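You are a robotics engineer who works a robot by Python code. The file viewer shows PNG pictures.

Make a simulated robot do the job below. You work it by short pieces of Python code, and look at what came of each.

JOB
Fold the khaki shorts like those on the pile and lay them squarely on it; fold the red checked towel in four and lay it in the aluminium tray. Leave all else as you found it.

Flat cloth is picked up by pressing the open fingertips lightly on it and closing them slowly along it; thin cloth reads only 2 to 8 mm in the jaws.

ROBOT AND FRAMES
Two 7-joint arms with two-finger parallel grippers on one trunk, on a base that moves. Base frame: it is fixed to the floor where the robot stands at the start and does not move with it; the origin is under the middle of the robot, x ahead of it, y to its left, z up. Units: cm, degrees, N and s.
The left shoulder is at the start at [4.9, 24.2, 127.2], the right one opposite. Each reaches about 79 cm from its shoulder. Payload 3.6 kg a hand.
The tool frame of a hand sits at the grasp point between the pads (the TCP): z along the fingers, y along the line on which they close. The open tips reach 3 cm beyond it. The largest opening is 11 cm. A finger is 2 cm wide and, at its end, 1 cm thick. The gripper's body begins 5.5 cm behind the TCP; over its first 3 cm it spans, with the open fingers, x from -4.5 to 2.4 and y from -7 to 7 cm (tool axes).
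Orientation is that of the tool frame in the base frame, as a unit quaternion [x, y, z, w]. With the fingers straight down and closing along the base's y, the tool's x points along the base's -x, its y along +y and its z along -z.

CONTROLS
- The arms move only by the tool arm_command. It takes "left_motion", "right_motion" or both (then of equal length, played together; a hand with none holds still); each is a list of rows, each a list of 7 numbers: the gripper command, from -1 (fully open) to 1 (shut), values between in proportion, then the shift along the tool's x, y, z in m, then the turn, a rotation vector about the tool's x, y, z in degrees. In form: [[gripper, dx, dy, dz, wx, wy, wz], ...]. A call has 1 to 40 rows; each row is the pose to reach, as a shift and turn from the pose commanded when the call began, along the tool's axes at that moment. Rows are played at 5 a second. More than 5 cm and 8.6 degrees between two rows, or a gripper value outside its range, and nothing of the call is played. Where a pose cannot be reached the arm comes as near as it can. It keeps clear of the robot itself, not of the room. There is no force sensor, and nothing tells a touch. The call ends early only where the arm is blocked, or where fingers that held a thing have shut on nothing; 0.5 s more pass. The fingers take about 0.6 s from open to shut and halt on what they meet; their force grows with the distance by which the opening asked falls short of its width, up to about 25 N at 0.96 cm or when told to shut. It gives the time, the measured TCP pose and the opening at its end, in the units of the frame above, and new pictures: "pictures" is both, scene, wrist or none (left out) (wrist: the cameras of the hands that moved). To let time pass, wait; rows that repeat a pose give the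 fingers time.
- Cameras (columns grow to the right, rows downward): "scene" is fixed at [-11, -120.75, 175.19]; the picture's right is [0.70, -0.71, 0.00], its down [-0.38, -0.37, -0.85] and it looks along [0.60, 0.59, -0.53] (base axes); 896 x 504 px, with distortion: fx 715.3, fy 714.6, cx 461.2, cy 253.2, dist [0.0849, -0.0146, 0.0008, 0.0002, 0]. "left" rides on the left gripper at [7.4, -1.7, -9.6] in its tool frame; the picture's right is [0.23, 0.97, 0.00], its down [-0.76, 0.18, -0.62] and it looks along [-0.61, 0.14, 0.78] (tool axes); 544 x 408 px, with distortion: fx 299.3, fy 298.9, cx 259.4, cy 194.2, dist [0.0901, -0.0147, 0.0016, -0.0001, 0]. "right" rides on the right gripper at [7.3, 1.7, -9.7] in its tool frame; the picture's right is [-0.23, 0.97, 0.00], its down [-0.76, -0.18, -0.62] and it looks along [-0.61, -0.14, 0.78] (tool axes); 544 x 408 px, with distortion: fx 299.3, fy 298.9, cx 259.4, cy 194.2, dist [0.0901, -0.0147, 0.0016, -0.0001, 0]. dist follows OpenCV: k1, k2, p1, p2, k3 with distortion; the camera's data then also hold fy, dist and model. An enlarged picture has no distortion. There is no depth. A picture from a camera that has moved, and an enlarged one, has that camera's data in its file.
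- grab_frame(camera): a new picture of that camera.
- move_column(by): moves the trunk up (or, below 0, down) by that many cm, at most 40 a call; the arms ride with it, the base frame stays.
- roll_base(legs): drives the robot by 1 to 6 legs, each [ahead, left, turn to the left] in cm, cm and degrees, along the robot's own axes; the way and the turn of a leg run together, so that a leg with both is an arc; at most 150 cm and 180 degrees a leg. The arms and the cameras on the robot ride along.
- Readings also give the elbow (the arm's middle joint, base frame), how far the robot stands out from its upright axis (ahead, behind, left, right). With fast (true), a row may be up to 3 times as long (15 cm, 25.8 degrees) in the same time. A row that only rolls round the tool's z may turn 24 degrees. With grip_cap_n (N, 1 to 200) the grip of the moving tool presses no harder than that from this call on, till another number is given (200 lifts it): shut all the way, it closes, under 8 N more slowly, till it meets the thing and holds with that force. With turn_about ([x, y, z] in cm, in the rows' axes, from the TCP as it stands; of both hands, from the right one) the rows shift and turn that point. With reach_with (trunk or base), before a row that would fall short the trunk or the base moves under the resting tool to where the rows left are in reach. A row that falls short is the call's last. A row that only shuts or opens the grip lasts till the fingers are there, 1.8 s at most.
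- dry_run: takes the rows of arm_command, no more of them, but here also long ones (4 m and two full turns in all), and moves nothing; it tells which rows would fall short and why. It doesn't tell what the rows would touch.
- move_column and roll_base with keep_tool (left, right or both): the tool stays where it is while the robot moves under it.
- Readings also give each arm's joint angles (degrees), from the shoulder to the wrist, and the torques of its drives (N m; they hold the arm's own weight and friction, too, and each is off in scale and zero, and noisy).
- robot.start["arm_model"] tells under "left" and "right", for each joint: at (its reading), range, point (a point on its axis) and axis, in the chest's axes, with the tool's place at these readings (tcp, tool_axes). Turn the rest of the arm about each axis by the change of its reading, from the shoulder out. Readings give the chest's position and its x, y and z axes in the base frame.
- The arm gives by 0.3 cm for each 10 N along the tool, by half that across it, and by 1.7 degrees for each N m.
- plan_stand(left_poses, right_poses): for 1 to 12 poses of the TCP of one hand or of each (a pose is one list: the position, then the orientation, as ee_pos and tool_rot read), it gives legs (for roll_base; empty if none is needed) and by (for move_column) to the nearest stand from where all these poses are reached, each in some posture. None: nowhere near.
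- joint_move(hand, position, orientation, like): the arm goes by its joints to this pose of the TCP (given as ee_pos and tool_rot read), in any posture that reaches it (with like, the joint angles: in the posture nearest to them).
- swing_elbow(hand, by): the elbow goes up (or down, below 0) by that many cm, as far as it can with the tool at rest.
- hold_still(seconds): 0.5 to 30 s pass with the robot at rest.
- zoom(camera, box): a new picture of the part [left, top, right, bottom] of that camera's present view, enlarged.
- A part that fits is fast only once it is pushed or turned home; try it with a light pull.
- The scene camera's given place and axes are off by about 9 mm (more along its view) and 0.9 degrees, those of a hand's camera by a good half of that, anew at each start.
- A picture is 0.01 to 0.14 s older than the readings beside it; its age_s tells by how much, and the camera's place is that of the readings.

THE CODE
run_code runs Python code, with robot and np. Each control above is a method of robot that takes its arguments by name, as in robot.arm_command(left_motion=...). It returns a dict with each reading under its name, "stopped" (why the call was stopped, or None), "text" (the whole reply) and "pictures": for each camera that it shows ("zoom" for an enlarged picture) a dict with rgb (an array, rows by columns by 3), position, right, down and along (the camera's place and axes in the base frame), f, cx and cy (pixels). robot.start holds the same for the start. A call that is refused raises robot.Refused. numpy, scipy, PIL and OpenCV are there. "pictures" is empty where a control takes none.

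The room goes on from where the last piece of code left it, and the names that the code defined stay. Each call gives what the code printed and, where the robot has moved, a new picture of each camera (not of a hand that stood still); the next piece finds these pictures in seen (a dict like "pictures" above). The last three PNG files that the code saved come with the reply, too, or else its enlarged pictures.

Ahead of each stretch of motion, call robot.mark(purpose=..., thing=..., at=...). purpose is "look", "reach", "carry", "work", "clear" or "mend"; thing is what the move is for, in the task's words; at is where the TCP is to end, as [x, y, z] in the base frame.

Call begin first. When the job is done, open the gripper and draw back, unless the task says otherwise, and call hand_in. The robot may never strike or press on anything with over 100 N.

Request:
begin()

```text
The code runs in /workdir/runs/start0.
clock: 0.0
left_ee_pos: [40.63, -5.75, 130.23]
left_tool_rot: [0.0, 1.0, -0.001, -0.003]
left_opening: 10.99
left_joint angles: [132.0, -0.6, -98.1, 73.6, -89.4, 114.2, -145.1]
left_joint torques: [17.06, 4.44, 3.17, -5.72, -0.11, -0.02, -0.05]
left_elbow: [29.89, 20.92, 145.79]
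right_ee_pos: [32.43, -46.52, 128.44]
right_tool_rot: [0.0, 1.0, 0.003, -0.003]
right_opening: 10.99
right_joint angles: [16.0, 133.5, -9.1, 105.7, 164.4, -101.7, 36.8]
right_joint torques: [3.52, 10.31, 5.9, -5.19, -0.02, -0.01, 0.1]
right_elbow: [3.59, -47.08, 148.49]
trunk travel left (down, up): [-38.7, 37.6]
robot x, y, heading: [-0.32, 0.31, 0.2]
stands out: [47.0, 27.0, 30.0, 54.0]
chest position: [2.95, -0.02, 127.38]
chest axes: [[0.9967, 0.0, -0.0811], [0.0, 1.0, 0.0002], [0.0811, -0.0002, 0.9967]]
at 0 s; pictures: scene, right, left
```

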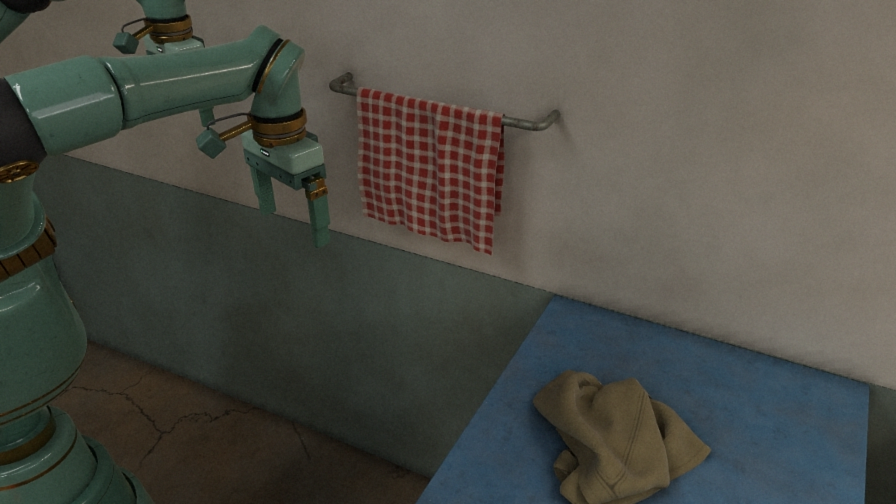

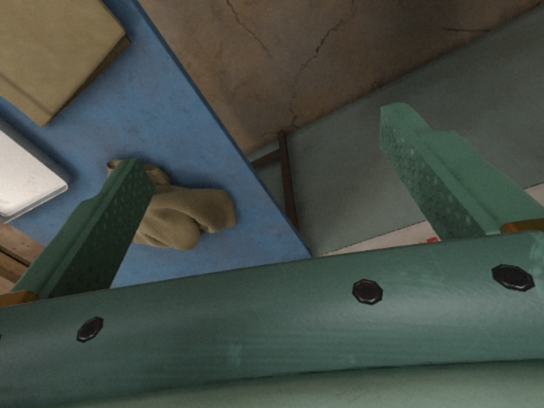

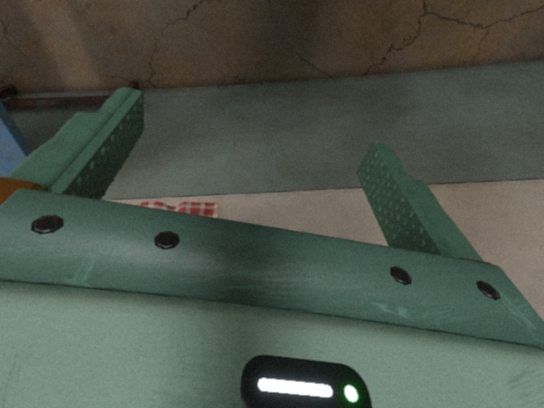

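```python
import json
def show(d,depth=0):
    for k,v in d.items():
        if isinstance(v,dict):
            print(' '*depth+str(k)+':'); show(v,depth+2)
        elif isinstance(v,np.ndarray) and v.size>20: print(' '*depth+str(k),v.shape)
        else: print(' '*depth+str(k),v)
show(robot.start)
print([m for m in dir(robot) if not m.startswith('_')])
import os; print(os.getcwd(), os.listdir('.'))
```

```text
stopped None
text clock: 0.0
left_ee_pos: [40.63, -5.75, 130.23]
left_tool_rot: [0.0, 1.0, -0.001, -0.003]
left_opening: 10.99
left_joint angles: [132.0, -0.6, -98.1, 73.6, -89.4, 114.2, -145.1]
left_joint torques: [17.06, 4.44, 3.17, -5.72, -0.11, -0.02, -0.05]
left_elbow: [29.89, 20.92, 145.79]
right_ee_pos: [32.43, -46.52, 128.44]
right_tool_rot: [0.0, 1.0, 0.003, -0.003]
right_opening: 10.99
right_joint angles: [16.0, 133.5, -9.1, 105.7, 164.4, -101.7, 36.8]
right_joint torques: [3.52, 10.31, 5.9, -5.19, -0.02, -0.01, 0.1]
right_elbow: [3.59, -47.08, 148.49]
trunk travel left (down, up): [-38.7, 37.6]
robot x, y, heading: [-0.32, 0.31, 0.2]
stands out: [47.0, 27.0, 30.0, 54.0]
chest position: [2.95, -0.02, 127.38]
chest axes: [[0.9967, 0.0, -0.0811], [0.0, 1.0, 0.0002], [0.0811, -0.0002, 0.9967]]
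clock 0.0
left_ee_pos [40.63, -5.75, 130.23]
left_tool_rot [0.0, 1.0, -0.001, -0.003]
left_opening 10.99
left_joint angles [132.0, -0.6, -98.1, 73.6, -89.4, 114.2, -145.1]
left_joint torques [17.06, 4.44, 3.17, -5.72, -0.11, -0.02, -0.05]
left_elbow [29.89, 20.92, 145.79]
right_ee_pos [32.43, -46.52, 128.44]
right_tool_rot [0.0, 1.0, 0.003, -0.003]
right_opening 10.99
right_joint angles [16.0, 133.5, -9.1, 105.7, 164.4, -101.7, 36.8]
right_joint torques [3.52, 10.31, 5.9, -5.19, -0.02, -0.01, 0.1]
right_elbow [3.59, -47.08, 148.49]
trunk travel left (down, up) [-38.7, 37.6]
robot x, y, heading [-0.32, 0.31, 0.2]
stands out [47.0, 27.0, 30.0, 54.0]
chest position [2.95, -0.02, 127.38]
chest axes [[0.9967, 0.0, -0.0811], [0.0, 1.0, 0.0002], [0.0811, -0.0002, 0.9967]]
pictures:
  scene:
    position [ -11.   -120.75  175.19]
    right [ 0.7009 -0.7133  0.    ]
    down [-0.3808 -0.3742 -0.8455]
    along [ 0.6031  0.5926 -0.5339]
    f 715.3
    cx 461.2
    cy 253.2
    fy 714.6
    dist [ 0.0849 -0.0146  0.0008  0.0002  0.    ]
    model radial
    age_s 0.046
    rgb (504, 896, 3)
  right:
    position [ 25.15 -44.94 138.2 ]
    right [0.2293 0.9733 0.0043]
    down [ 0.765  -0.1829  0.6175]
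    along [ 0.6019 -0.1384 -0.7865]
    f 299.3
    cx 259.4
    cy 194.2
    fy 298.9
    dist [ 0.0901 -0.0147  0.0016 -0.0001  0.    ]
    model radial
    age_s 0.031
    rgb (408, 544, 3)
  left:
    position [ 33.16  -7.4  139.93]
    right [-2.262e-01  9.740e-01  1.000e-04]
    down [0.7644 0.1774 0.6198]
    along [ 0.6038  0.1402 -0.7848]
    f 299.3
    cx 259.4
    cy 194.2
    fy 298.9
    dist [ 0.0901 -0.0147  0.0016 -0.0001  0.    ]
    model radial
    age_s 0.049
    rgb (408, 544, 3)
arm_model:
  left:
    at [132.01, -0.62, -98.11, 73.63, -89.37, 114.21, -145.06]
    range [[-66.0, 170.0], [-23.0, 147.0], [-147.0, 147.0], [2.0, 144.0], [-164.0, 164.0], [-164.0, 164.0], [-172.0, 172.0]]
    point [[1.95, 17.4, 0.02], [1.95, 24.2, 0.02], [8.9, 24.1, 6.28], [25.38, 20.98, 20.58], [30.08, 12.98, 23.29], [35.8, -5.68, 24.89], [36.22, -5.69, 19.4]]
    axis [[0.0, -1.0, 0.0002], [-0.6695, 0.0002, 0.7428], [-0.7428, 0.0107, -0.6695], [0.6639, 0.1409, -0.7344], [-0.2923, 0.9529, -0.0814], [0.4561, 0.7106, 0.5358], [-0.0768, 0.0014, 0.997]]
    slides [False, False, False, False, False, False, False]
    tcp [37.26, -5.71, 5.94]
    tool_axes [[-0.997, 0.0, -0.0768], [0.0001, 1.0, -0.0014], [0.0768, -0.0014, -0.997]]
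  right:
    at [15.99, 133.49, -9.11, 105.72, 164.39, -101.66, 36.85]
    range [[-66.0, 170.0], [-23.0, 147.0], [-147.0, 147.0], [2.0, 144.0], [-164.0, 164.0], [-164.0, 164.0], [-172.0, 172.0]]
    point [[1.95, -17.34, 0.03], [1.95, -24.14, 0.03], [0.17, -30.93, 6.22], [-1.11, -47.09, 21.15], [8.3, -48.37, 22.92], [27.8, -46.57, 22.46], [28.21, -46.54, 16.97]]
    axis [[0.0, -1.0, 0.0002], [-0.9612, 0.0, -0.2758], [-0.1898, -0.7253, 0.6617], [-0.0453, 0.6798, 0.732], [0.9955, 0.0916, -0.0235], [0.5551, -0.6906, -0.4636], [0.075, 0.0055, -0.9972]]
    slides [False, False, False, False, False, False, False]
    tcp [29.23, -46.47, 3.51]
    tool_axes [[-0.9972, 0.0009, -0.075], [0.0004, 1.0, 0.0055], [0.075, 0.0055, -0.9972]]
['Refused', 'start']
/workdir/runs/start0 ['now.json', '.link', '.new', '.mark', '.shown', 'printed.txt', 'pics']
at 0 s; pictures: none, as the robot has not moved
```

```python
import cv2
from PIL import Image
from scipy.spatial.transform import Rotation as R
np.set_printoptions(precision=2,suppress=True,linewidth=150)
def K_of(p): return np.array([[p['f'],0,p['cx']],[0,p.get('fy',p['f']),p['cy']],[0,0,1.]])
def D_of(p): 
    d=p.get('dist',None)
    return np.zeros(5) if d is None else np.array(d,float)
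def Rc(p): return np.stack([p['right'],p['down'],p['along']],1).astype(float)
def ray(p,uv):
    n=cv2.undistortPoints(np.array(uv,float).reshape(-1,1,2),K_of(p),D_of(p)).reshape(-1,2)
    d=np.c_[n,np.ones(len(n))]@Rc(p).T
    return d/np.linalg.norm(d,axis=1,keepdims=True)
def onz(p,uv,z):
    d=ray(p,uv); o=np.array(p['position'],float)
    return o+d*((z-o[2])/d[:,2])[:,None]
def onx(p,uv,x,ax=0):
    d=ray(p,uv); o=np.array(p['position'],float)
    return o+d*((x-o[ax])/d[:,ax])[:,None]
def proj(p,X):
    X=np.array(X,float).reshape(-1,3); c=(X-np.array(p['position']))@Rc(p)
    uv,_=cv2.projectPoints(c,np.zeros(3),np.zeros(3),K_of(p),D_of(p))
    return uv.reshape(-1,2)
def tri(obs):
    A=np.zeros((3,3));b=np.zeros(3)
    for p,uv in obs:
        d=ray(p,[uv])[0];M=np.eye(3)-np.outer(d,d);A+=M;b+=M@np.array(p['position'])
    X=np.linalg.solve(A,b)
    return X,[float(np.linalg.norm(np.cross(X-np.array(p['position']),ray(p,[uv])[0]))) for p,uv in obs]
def save(a,n,s=1):
    im=Image.fromarray(a if isinstance(a,np.ndarray) else a['rgb'])
    if s!=1: im=im.resize((int(im.width*s),int(im.height*s)),Image.LANCZOS)
    im.save(n)
S0=robot.start['pictures']['scene'];R0=robot.start['pictures']['right'];L0=robot.start['pictures']['left']
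z1=robot.zoom(camera='scene',box=[310,50,590,280])['pictures']['zoom']
z2=robot.zoom(camera='scene',box=[490,340,750,504])['pictures']['zoom']
z3=robot.zoom(camera='right',box=[0,0,280,280])['pictures']['zoom']
show(z1)
print(tri([(S0,(556,294)),(R0,(312,256))]))
```

```text
position [ -11.   -120.75  175.19]
right [ 0.7  -0.71  0.  ]
down [-0.38 -0.37 -0.85]
along [ 0.6   0.59 -0.53]
f 1578.9
cx 472.4
cy 446.2
age_s 0.046
rgb (506, 896, 3)
(array([ 94.8 , -45.41,  82.28]), [1.1835898605500368, 1.1835898605500583])
at 0 s; pictures: 002_zoom.png, 003_zoom.png, 004_zoom.png
```

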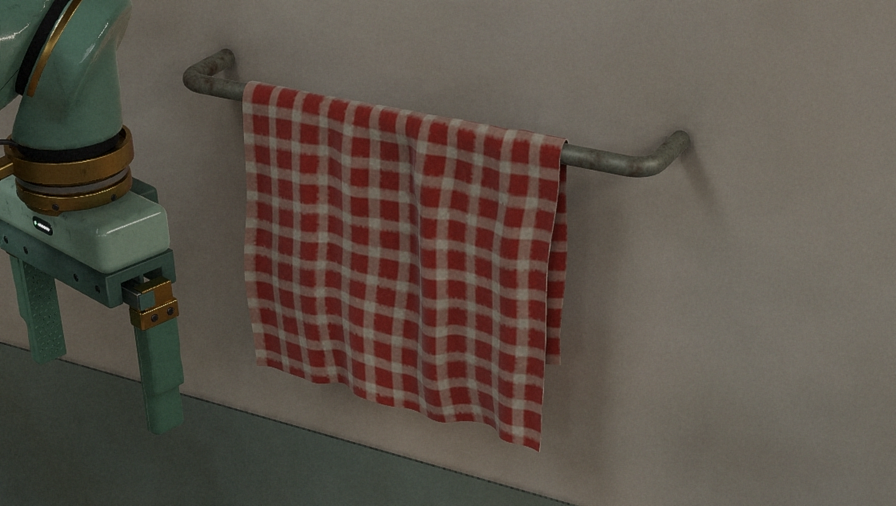

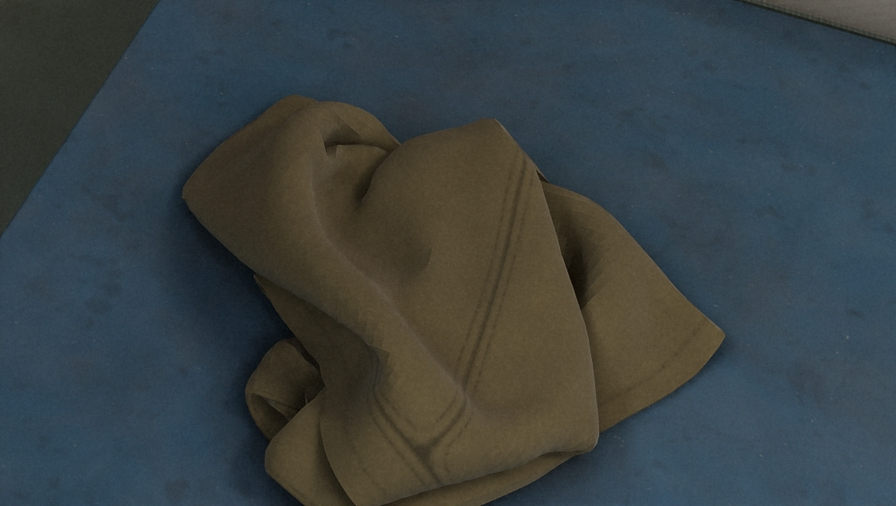

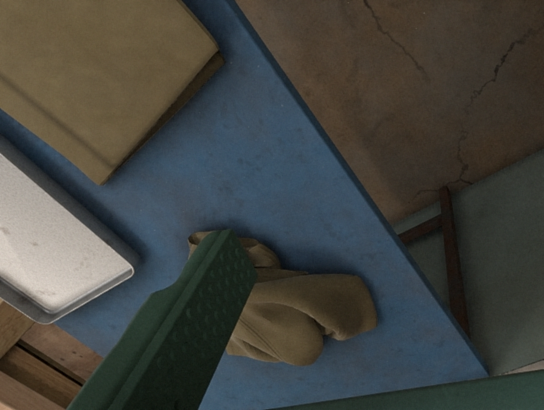

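```python
def ortho(p,z,xr,yr,s=5,grid=10):
    # picture: x up->? columns = -y , rows = -x
    xs=np.arange(xr[1],xr[0],-1/s); ys=np.arange(yr[1],yr[0],-1/s)
    Y,X=np.meshgrid(ys,xs)
    P=np.stack([X,Y,np.full_like(X,z)],-1).reshape(-1,3)
    c=(P-np.array(p['position']))@Rc(p)
    ok=c[:,2]>1
    x=c[:,0]/c[:,2];y=c[:,1]/c[:,2];r2=x*x+y*y;k=D_of(p)
    f=1+k[0]*r2+k[1]*r2*r2
    xd=x*f+2*k[2]*x*y+k[3]*(r2+2*x*x); yd=y*f+k[2]*(r2+2*y*y)+2*k[3]*x*y
    u=(p['f']*xd+p['cx']); v=(p.get('fy',p['f'])*yd+p['cy'])
    u[~ok|(r2>2.2)]=-10
    im=cv2.remap(p['rgb'],u.reshape(X.shape).astype(np.float32),v.reshape(X.shape).astype(np.float32),cv2.INTER_CUBIC)
    im=np.ascontiguousarray(im)
    if grid:
        ov=im.copy()
        for gx in np.arange(np.ceil(xr[0]/grid)*grid,xr[1]+.1,grid):
            r=int(round((xr[1]-gx)*s)); cv2.line(ov,(0,r),(im.shape[1],r),(255,255,0),1); cv2.putText(im,'%d'%gx,(2,r-2),0,.4,(255,255,255),1); cv2.putText(ov,'%d'%gx,(2,r-2),0,.4,(255,255,255),1)
        for gy in np.arange(np.ceil(yr[0]/grid)*grid,yr[1]+.1,grid):
            cc=int(round((yr[1]-gy)*s)); cv2.line(ov,(cc,0),(cc,im.shape[0]),(255,255,0),1); cv2.putText(im,'%d'%gy,(cc+2,12),0,.4,(255,255,255),1); cv2.putText(ov,'%d'%gy,(cc+2,12),0,.4,(255,255,255),1)
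        im=cv2.addWeighted(im,.75,ov,.25,0)
    return im
def bright(a,g=1.5): return np.clip(a.astype(float)*g,0,255).astype(np.uint8)
save(bright(ortho(S0,82,(-20,130),(-150,0),6)),'a.png')
save(bright(ortho(R0,82,(-20,130),(-150,0),6)),'b.png')
print(onz(S0,[(556,294),(417,503),(869,382),(866,503)],82))
print(onz(R0,[(312,256),(138,0),(30,212)],82))
```

```text
[[  96.93  -44.39   82.  ]
 [  37.34  -63.58   82.  ]
 [ 115.43 -102.8    82.  ]
 [  86.57 -112.16   82.  ]]
[[  93.27  -45.46   82.  ]
 [  26.84  -64.23   82.  ]
 [  60.63 -109.15   82.  ]]
at 0 s; pictures: a.png, b.png
```

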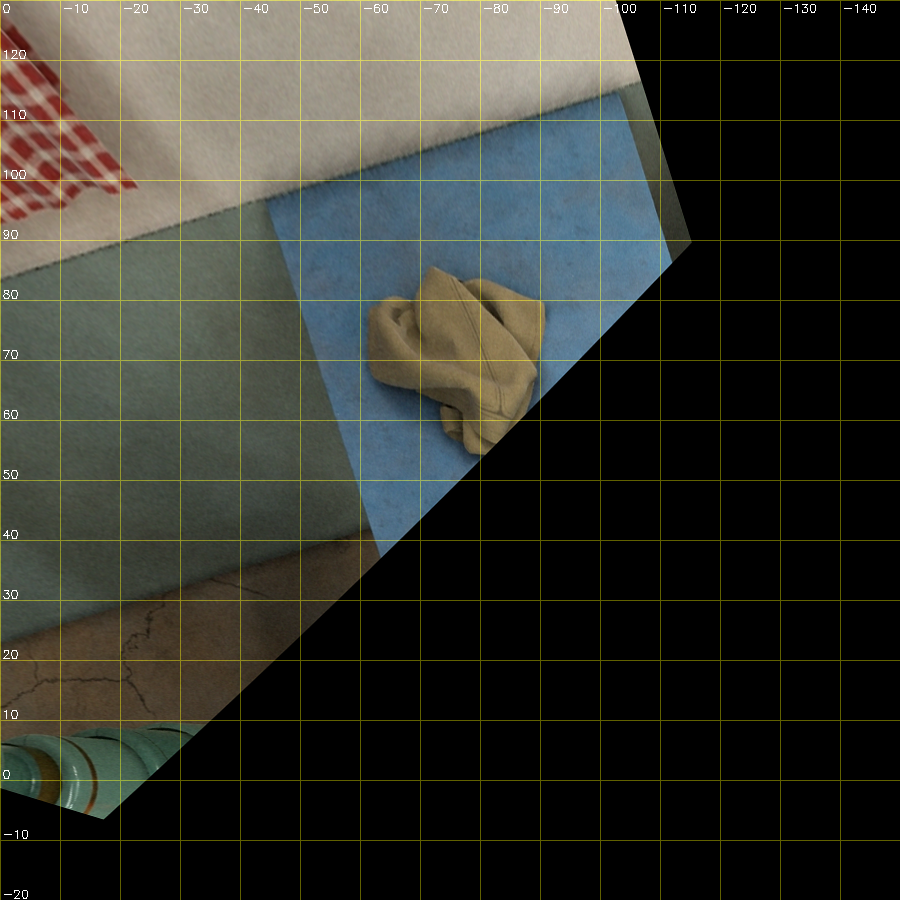

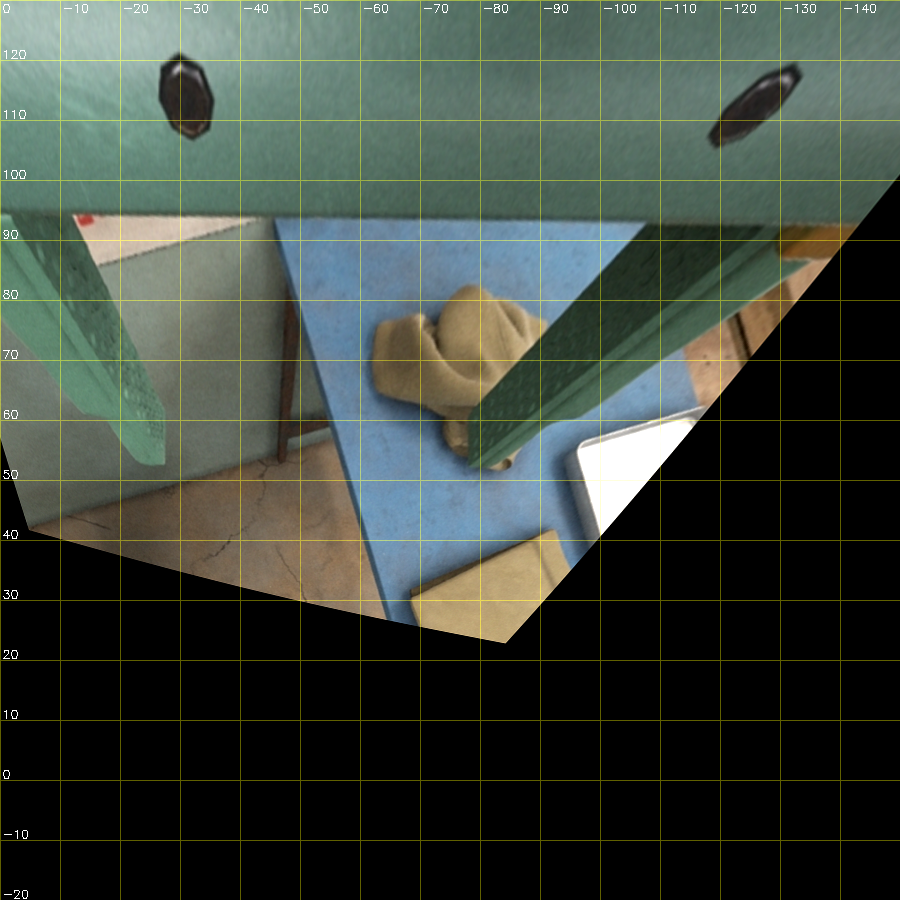

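```python
a=np.radians(17); U=np.array([np.sin(a),-np.cos(a),0]); V=np.array([np.cos(a),np.sin(a),0]); Z=np.array([0,0,1.])
O=np.array([95,-45,0.]); RT=np.stack([U,V,Z],1)
def T2B(P): return np.array(P,float)@RT.T+O
def B2T(P): return (np.array(P,float)-O)@RT
def camT(p):
    q=dict(p); q['position']=B2T(p['position'])
    for k in('right','down','along'): q[k]=np.array(p[k])@RT
    return q
sT=camT(S0)
print('rail mounts',onx(sT,[(348,76),(556,114)],0,1))
for v in (-6,-8,-10): print(v,onx(sT,[(334,85),(537,127),(358,89),(503,113),(364,214),(492,253),(501,214)],v,1))
print('robot',B2T([0,0,0]))
def down_q(yaw,tilt=0):
    # yaw: heading (base frame) the hand faces
    return (R.from_euler('z',yaw,degrees=True)*R.from_euler('y',-tilt,degrees=True)*R.from_quat([0,1,0,0])).as_quat()
for pts in ([(30,-12),(30,-55)],[(45,-12),(45,-55)],[(8,-12),(8,-55)]):
    L=[list(T2B([pts[0][0],pts[0][1],85]))+list(down_q(-73))]
    Rr=[list(T2B([pts[1][0],pts[1][1],85]))+list(down_q(-73))]
    r=robot.plan_stand(left_poses=L,right_poses=Rr); print(r['text'])
z=robot.zoom(camera='scene',box=[0,0,400,504])
```

```text
rail mounts [[-50.41   0.   124.55]
 [ -2.49   0.   124.58]]
-6 [[-49.75  -6.   124.49]
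 [ -3.86  -6.   123.9 ]
 [-43.72  -6.   124.64]
 [-10.84  -6.   125.38]
 [-44.92  -6.    94.86]
 [-12.31  -6.    93.75]
 [-10.53  -6.   103.72]]
-8 [[-48.2   -8.   125.35]
 [ -3.09  -8.   124.77]
 [-42.27  -8.   125.5 ]
 [ -9.95  -8.   126.23]
 [-43.45  -8.    96.23]
 [-11.4   -8.    95.13]
 [ -9.64  -8.   104.94]]
-10 [[-46.65 -10.   126.22]
 [ -2.32 -10.   125.64]
 [-40.82 -10.   126.36]
 [ -9.06 -10.   127.08]
 [-41.98 -10.    97.6 ]
 [-10.48 -10.    96.52]
 [ -8.76 -10.   106.15]]
robot [-70.81 -77.69   0.  ]
legs: [[45.0, -37.5, 0.0], [0.0, 0.0, -60.0]]
by: -20.0
legs: [[45.0, -52.5, 0.0], [0.0, 0.0, -60.0]]
by: -10.0
legs: [[60.0, -45.0, 0.0]]
by: -10.0
at 0 s; pictures: scene, 008_zoom.png
```

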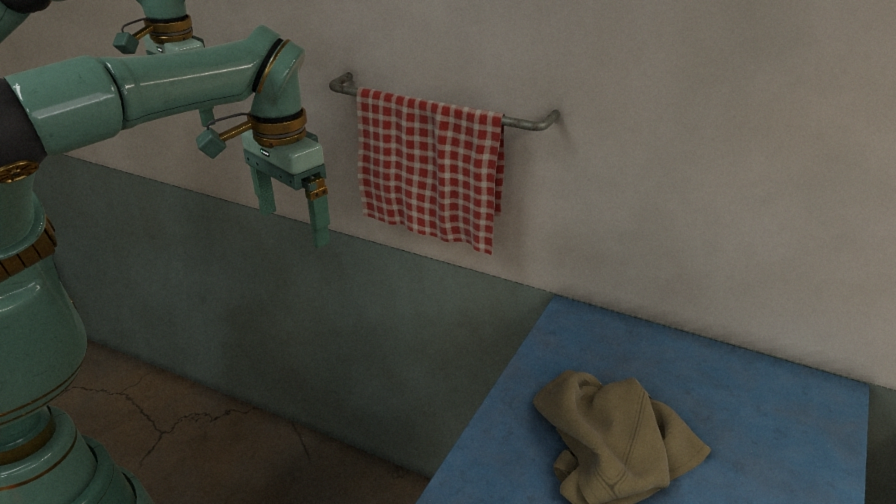

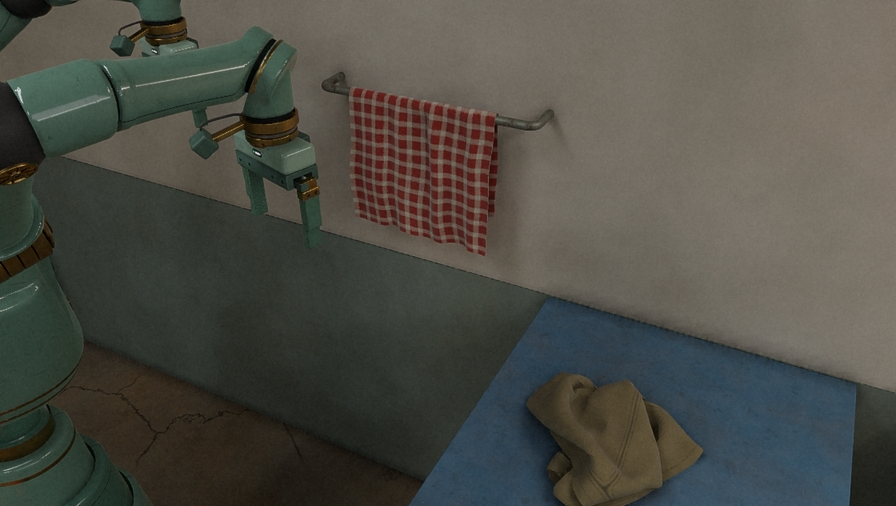

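```python
robot.mark(purpose='reach',thing='khaki shorts',at=[float(x) for x in T2B([5,-60,128])])
r=robot.roll_base(legs=[[23,-3,-38]]); print(r['text'])
R1=robot.grab_frame(camera='right')['pictures']['right']; L1=robot.grab_frame(camera='left')['pictures']['left']
save(bright(ortho(camT(R1),82,(-15,75),(-130,5),7),1.3),'a.png')
```

```text
clock: 3.2
left_ee_pos: [48.34, -39.98, 130.22]
left_tool_rot: [0.329, 0.944, 0.001, -0.002]
left_opening: 10.99
left_joint angles: [132.0, -0.7, -98.1, 73.5, -89.4, 114.3, -145.1]
left_joint torques: [16.45, 4.55, 3.4, -5.37, -0.12, -0.09, -0.06]
left_elbow: [56.58, -12.41, 145.81]
right_ee_pos: [16.57, -66.82, 128.42]
right_tool_rot: [0.33, 0.944, 0.004, -0.002]
right_opening: 10.99
right_joint angles: [15.9, 133.4, -9.1, 105.7, 164.4, -101.6, 36.8]
right_joint torques: [3.63, 10.93, 5.81, -5.04, -0.06, -0.02, 0.1]
right_elbow: [-6.41, -49.41, 148.49]
trunk travel left (down, up): [-38.7, 37.6]
robot x, y, heading: [20.13, -10.41, -38.3]
stands out: [47.0, 32.0, 30.0, 54.0]
chest position: [22.41, -12.07, 127.35]
chest axes: [[0.7808, -0.6195, -0.0809], [0.6215, 0.7834, 0.0001], [0.0633, -0.0504, 0.9967]]
at 3 s; pictures: scene, right, left, a.png
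```

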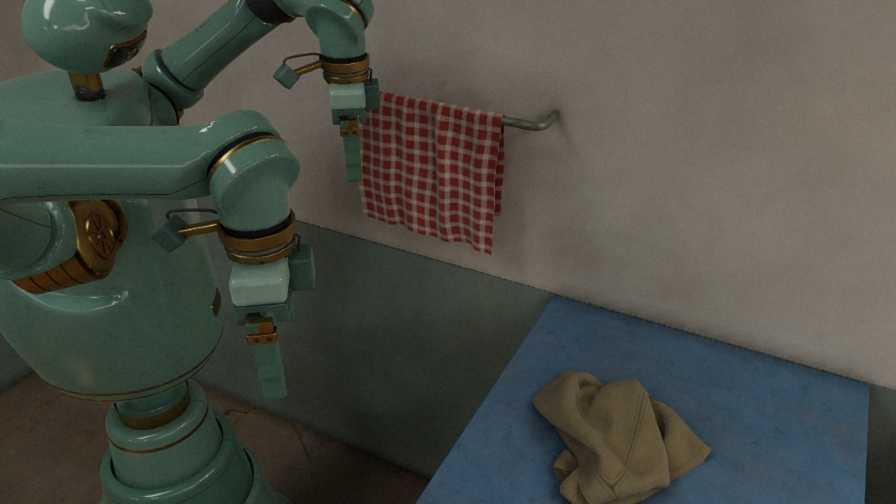

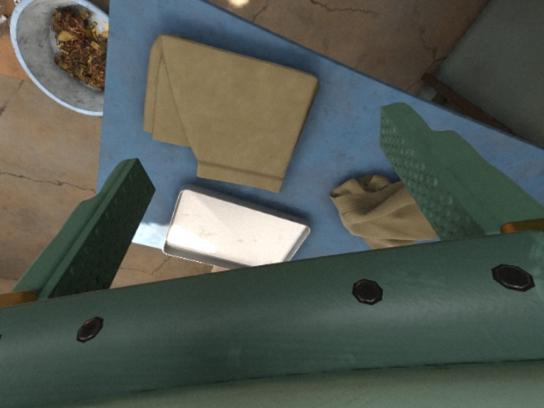

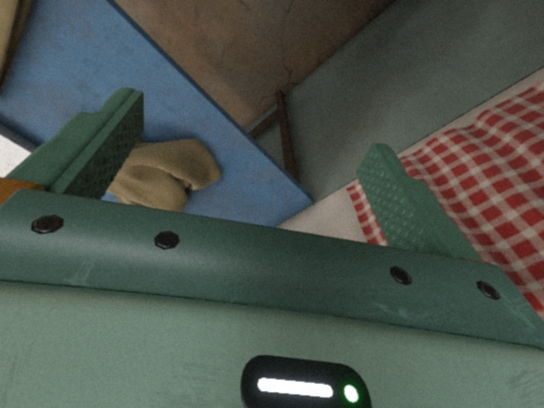

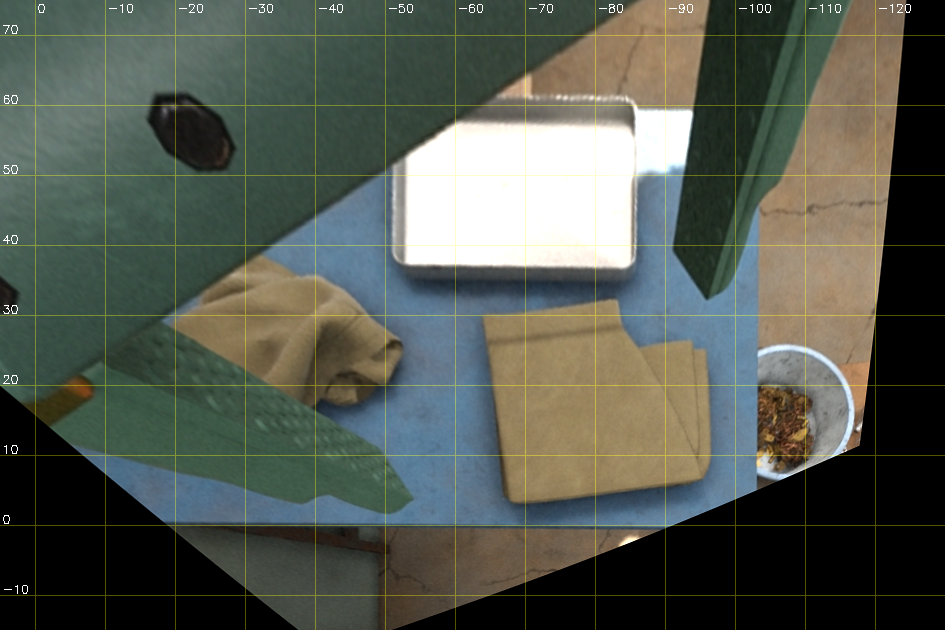

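```python
zp=robot.zoom(camera='right',box=[125,20,335,200])['pictures']['zoom']
zp2=robot.zoom(camera='right',box=[130,25,230,175])['pictures']['zoom']
zp3=robot.zoom(camera='right',box=[320,150,450,260])['pictures']['zoom']
save(zp,'a.png',2);save(zp2,'b.png',2);save(zp3,'c.png',2)
```

```text
at 3 s; pictures: a.png, b.png, c.png
```

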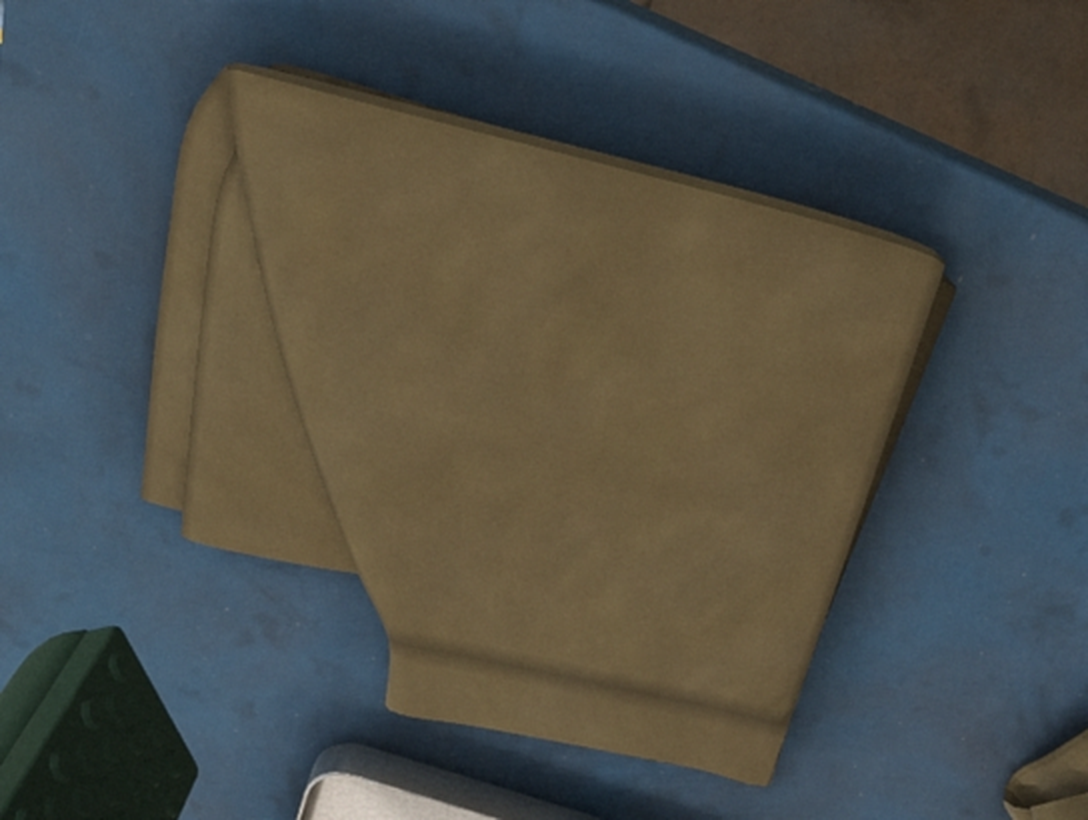

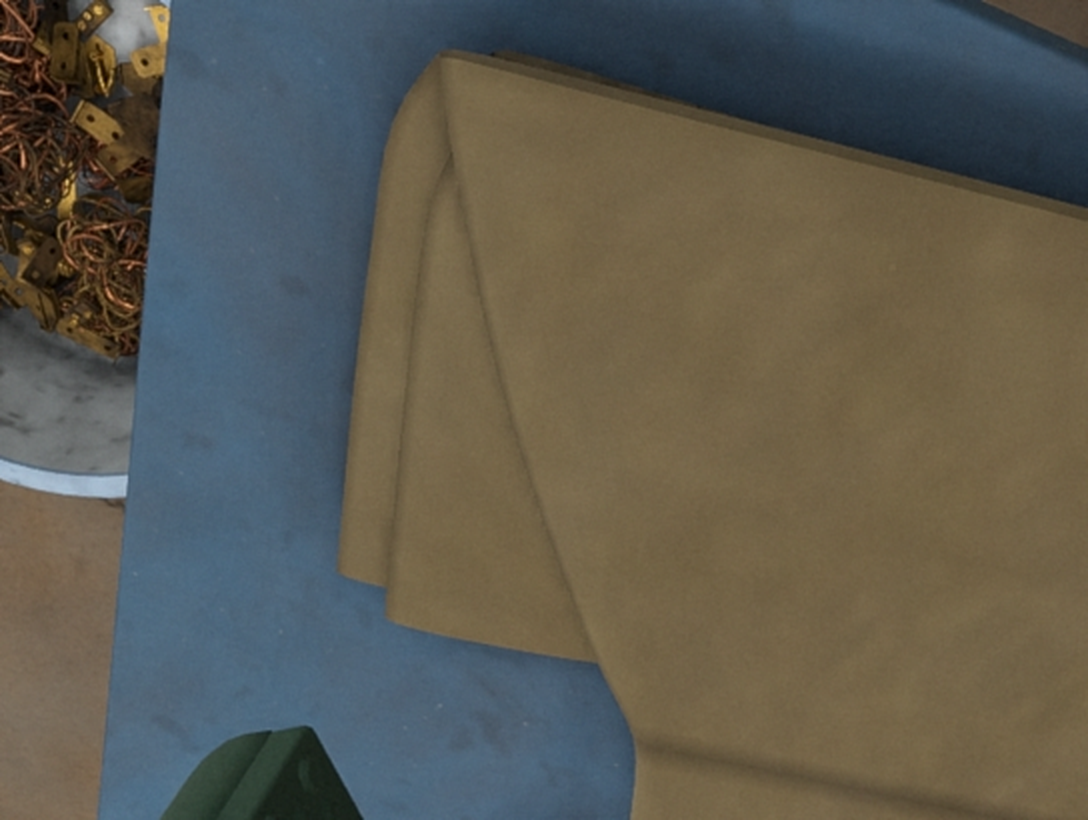

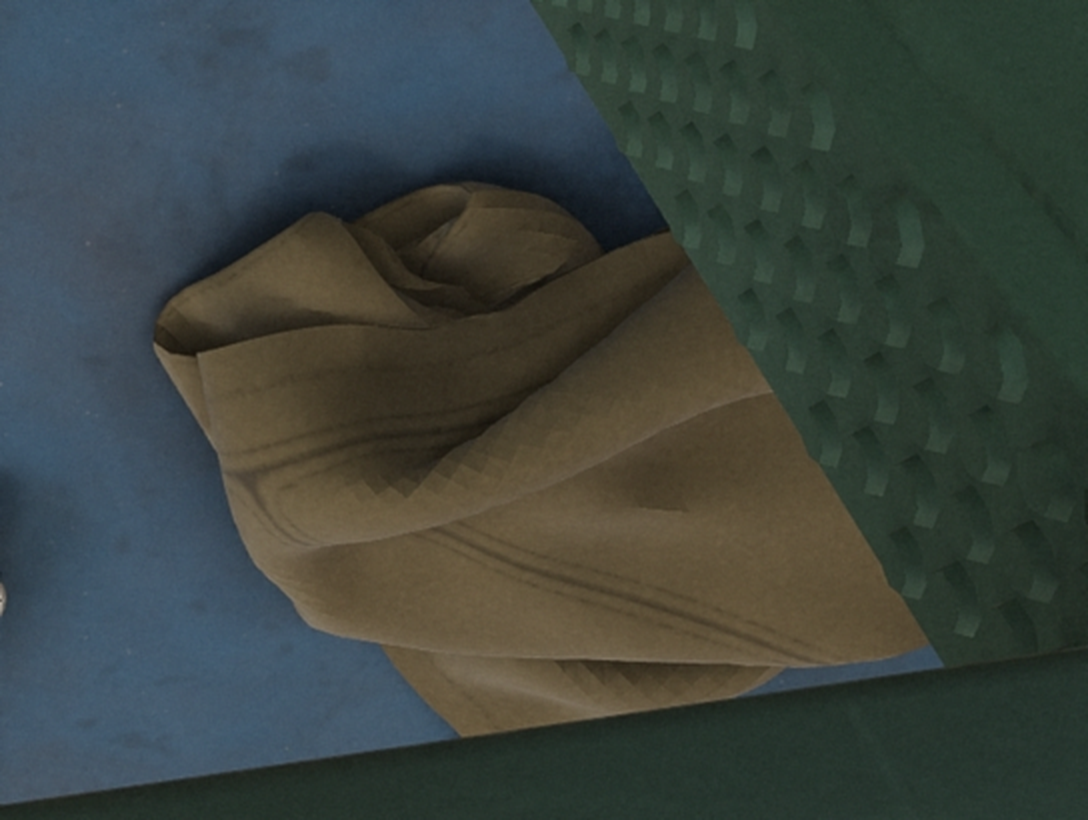

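```python
for n,a_,b_ in [('top front-left',(219,50),(943/2,265/2)),('waist left',(101,184),(385,392.5)),('low front-left',(224,62),(478,144))]:
    X,e=tri([(z3,a_),(zp,b_)]); print(n,B2T(X),e)
st=r
def arc_to(uT,vT,hT):
    x,y,h=st['robot x, y, heading']; P=T2B([uT,vT,0]); th=np.radians((hT-73)-h); h=np.radians(h)
    d=np.array([[np.cos(h),np.sin(h)],[-np.sin(h),np.cos(h)]])@(P[:2]-[x,y])
    if abs(th)>1e-4:
        Vm=np.array([[np.sin(th)/th,-(1-np.cos(th))/th],[(1-np.cos(th))/th,np.sin(th)/th]]); d=np.linalg.solve(Vm,d)
    return [float(d[0]),float(d[1]),float(np.degrees(th))]
leg=arc_to(-33,-55,0);print(leg)
st=robot.roll_base(legs=[leg]); print(st['text'], B2T(st['robot x, y, heading'][:2]+[0]))
R2=robot.grab_frame(camera='right')['pictures']['right']; L2=robot.grab_frame(camera='left')['pictures']['left']
```

```text
top front-left [  3.04 -68.28  83.59] [0.23346925892281267, 0.23346925892283238]
waist left [ 28.4  -64.41  83.59] [0.3855034380948572, 0.38550343809484994]
low front-left [  3.84 -67.12  82.68] [0.23690337397513006, 0.23690337397513922]
[23.25670581921397, -0.3664208530944588, -34.7]
clock: 6.5
left_ee_pos: [39.26, -69.97, 130.23]
left_tool_rot: [0.594, 0.804, 0.002, -0.002]
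left_opening: 10.99
left_joint angles: [132.0, -0.7, -98.1, 73.6, -89.4, 114.3, -145.1]
left_joint torques: [16.8, 4.76, 3.35, -5.57, -0.14, -0.11, -0.01]
left_elbow: [61.7, -51.9, 145.81]
right_ee_pos: [-2.11, -74.1, 128.44]
right_tool_rot: [0.595, 0.804, 0.004, -0.001]
right_opening: 10.99
right_joint angles: [15.9, 133.5, -9.1, 105.7, 164.4, -101.6, 36.8]
right_joint torques: [3.37, 10.73, 5.75, -5.23, -0.13, 0.03, 0.09]
right_elbow: [-11.1, -46.78, 148.5]
trunk travel left (down, up): [-38.7, 37.6]
robot x, y, heading: [32.83, -29.78, -72.8]
stands out: [46.0, 29.0, 30.0, 54.0]
chest position: [33.69, -32.28, 127.36]
chest axes: [[0.293, -0.9527, -0.0807], [0.9558, 0.2939, 0.0001], [0.0236, -0.0772, 0.9967]] [-32.73 -55.     0.  ]
at 6 s; pictures: scene, right, left
```

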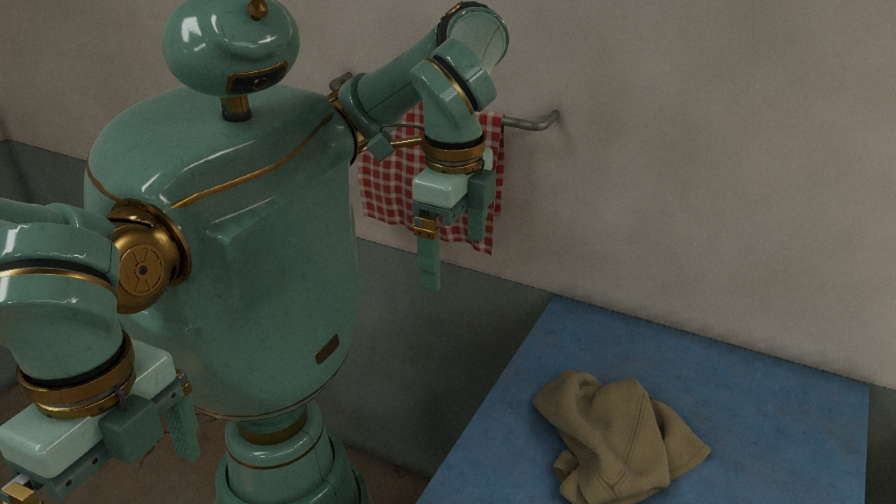

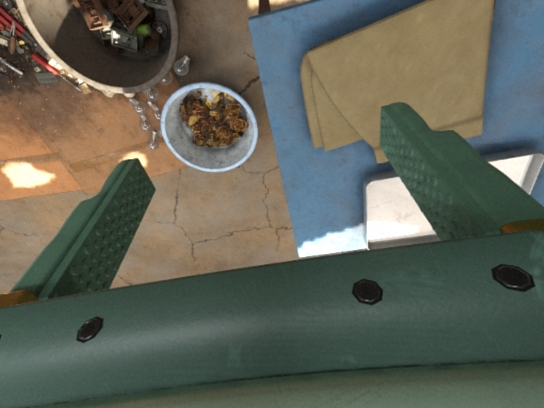

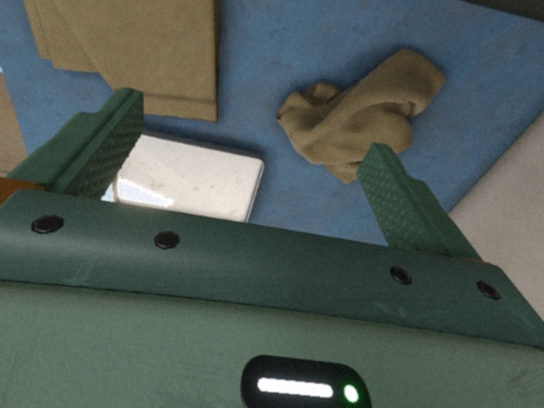

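```python
def zoom(cam,box): return robot.zoom(camera=cam,box=[float(b) for b in box])['pictures']['zoom']
za=zoom('left',[270,40,455,190]); zb=zoom('left',[270,70,370,150]); zc=zoom('right',[235,0,545,270])
save(bright(za['rgb'],1.4),'a.png',2);save(bright(zb['rgb'],1.4),'b.png',2);save(zc,'c.png',2)
```

```text
Traceback (most recent call last):
  File "code8", line 3, in <module>
    za=zoom('left',[270,40,455,190]); zb=zoom('left',[270,70,370,150]); zc=zoom('right',[235,0,545,270])
                                                                           ~~~~^^^^^^^^^^^^^^^^^^^^^^^^^
  File "code8", line 2, in zoom
    def zoom(cam,box): return robot.zoom(camera=cam,box=[float(b) for b in box])['pictures']['zoom']
                              ~~~~~~~~~~^^^^^^^^^^^^^^^^^^^^^^^^^^^^^^^^^^^^^^^^
Refused: 545.0 is not a number from 0 to 544
at 6 s; pictures: 021_zoom.png, 022_zoom.png
```

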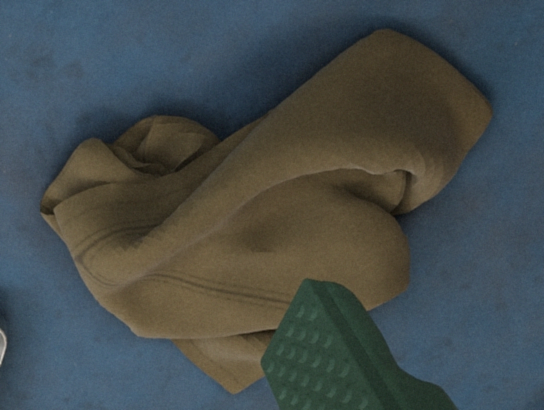

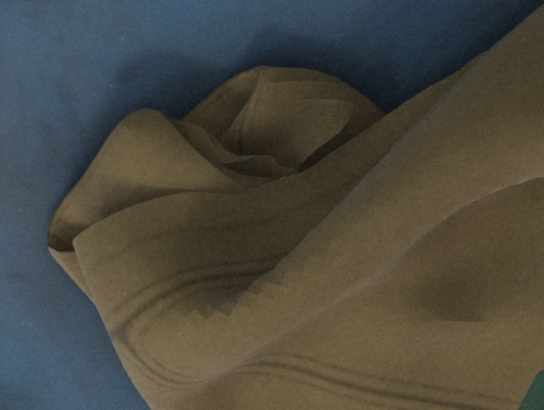

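```python
def enh(a,g=1.0,clip=3.0):
    a=a if isinstance(a,np.ndarray) else a['rgb']
    lab=cv2.cvtColor(a,cv2.COLOR_RGB2LAB); lab[...,0]=cv2.createCLAHE(clip,(3,3)).apply(cv2.GaussianBlur(lab[...,0],(0,0),0.7))
    return bright(cv2.cvtColor(lab,cv2.COLOR_LAB2RGB),g)
zs=zoom('scene',[525,365,715,504]); zc=zoom('right',[235,0,544,270])
save(enh(za,1.1),'a.png',2);save(enh(zs,1.2),'b.png',1.5);save(enh(zb,1.1),'c.png',2)
```

```text
at 6 s; pictures: a.png, b.png, c.png
```

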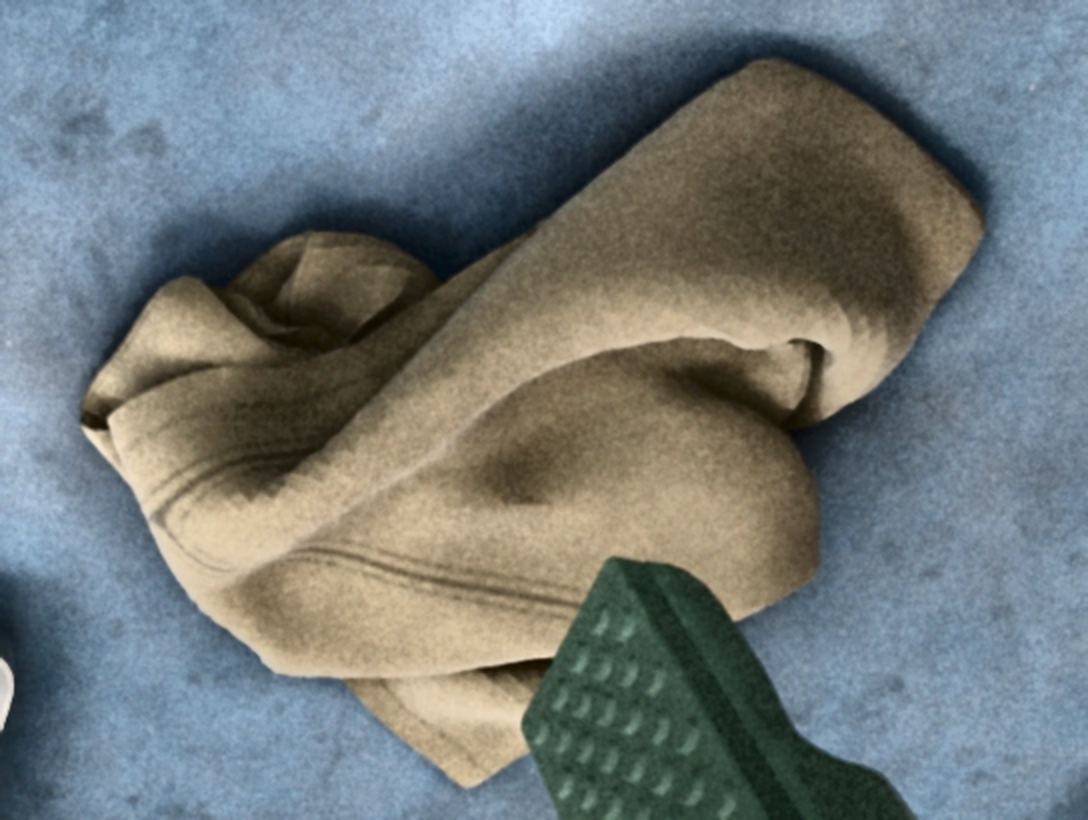

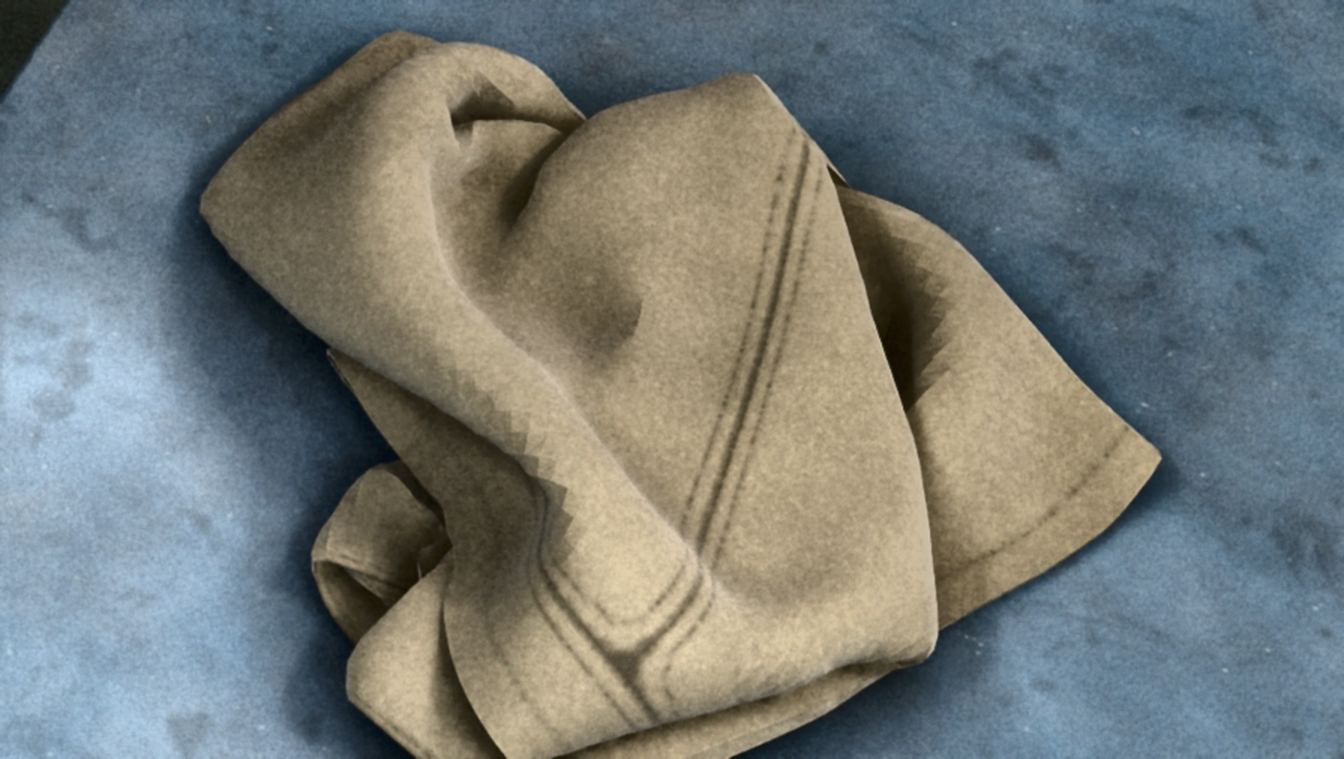

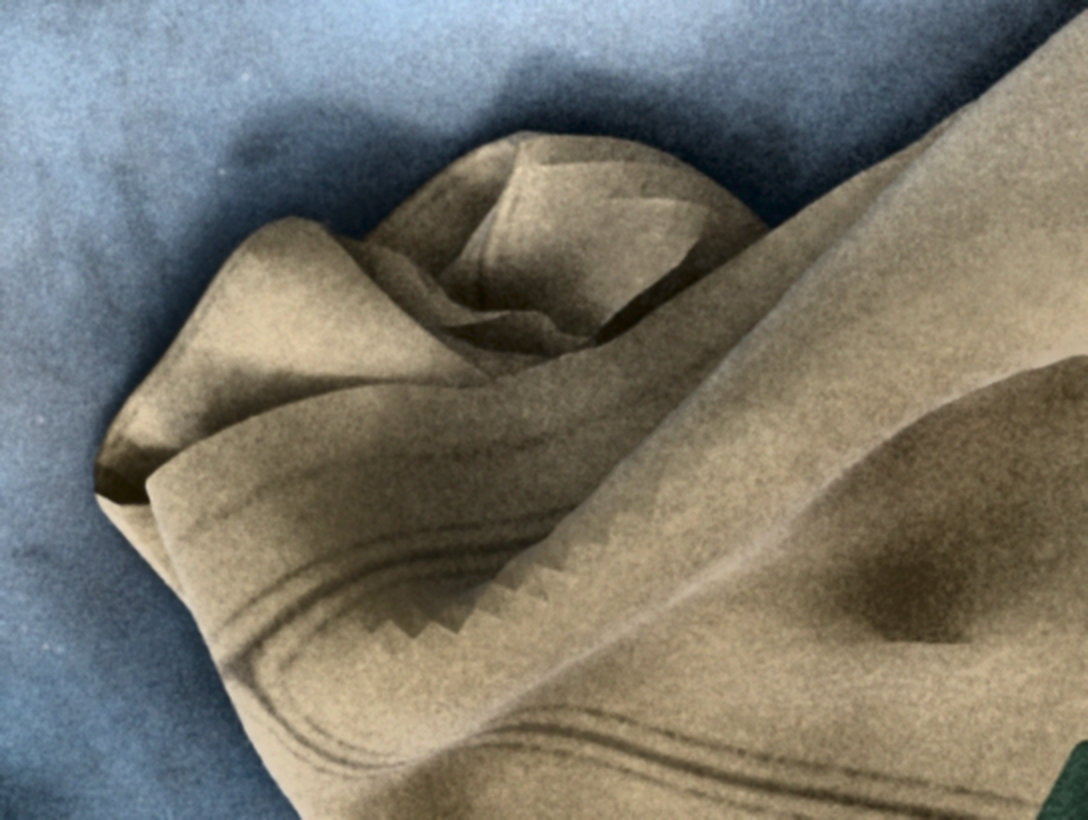

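```python
def toolpose(st,h): return np.array(st[h+'_ee_pos'],float),R.from_quat(st[h+'_tool_rot'])
def tipdraw(p,st,h,img=None,s=1):
    pos,rot=toolpose(st,h); o=st[h+'_opening']/2
    img=p['rgb'].copy() if img is None else img
    if s!=1: img=cv2.resize(img,None,fx=s,fy=s,interpolation=cv2.INTER_CUBIC)
    for sg in(1,-1):
        pts=np.array([[1,sg*o,3],[-1,sg*o,3],[-1,sg*(o+1),3],[1,sg*(o+1),3],[1,sg*o,-3],[-1,sg*o,-3]])
        uv=((proj(p,rot.apply(pts)+pos)+.5)*s-.5).round().astype(int)
        for i,j in[(0,1),(1,2),(2,3),(3,0),(0,4),(1,5)]: cv2.line(img,tuple(map(int,uv[i])),tuple(map(int,uv[j])),(255,0,255),1)
    return img
ims=[]
for cam,boxes in(('right',[[95,135,195,210],[350,85,450,160]]),('left',[[75,70,175,145],[330,125,430,200]])):
    row=[]
    for b in boxes:
        z=zoom(cam,b); globals()['ft_%s_%d'%(cam,len(row))]=z; row.append(tipdraw(z,st,cam,bright(z['rgb'],1.5)))
    ims.append(np.hstack(row))
save(np.vstack(ims),'a.png')
zsl=zoom('scene',[395,190,515,300])
save(tipdraw(zsl,st,'left',bright(zsl['rgb'],1.6)),'b.png')
zsr=zoom('scene',[0,380,220,504])
save(tipdraw(zsr,st,'right',bright(zsr['rgb'],1.6)),'c.png')
```

```text
at 6 s; pictures: a.png, b.png, c.png
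```

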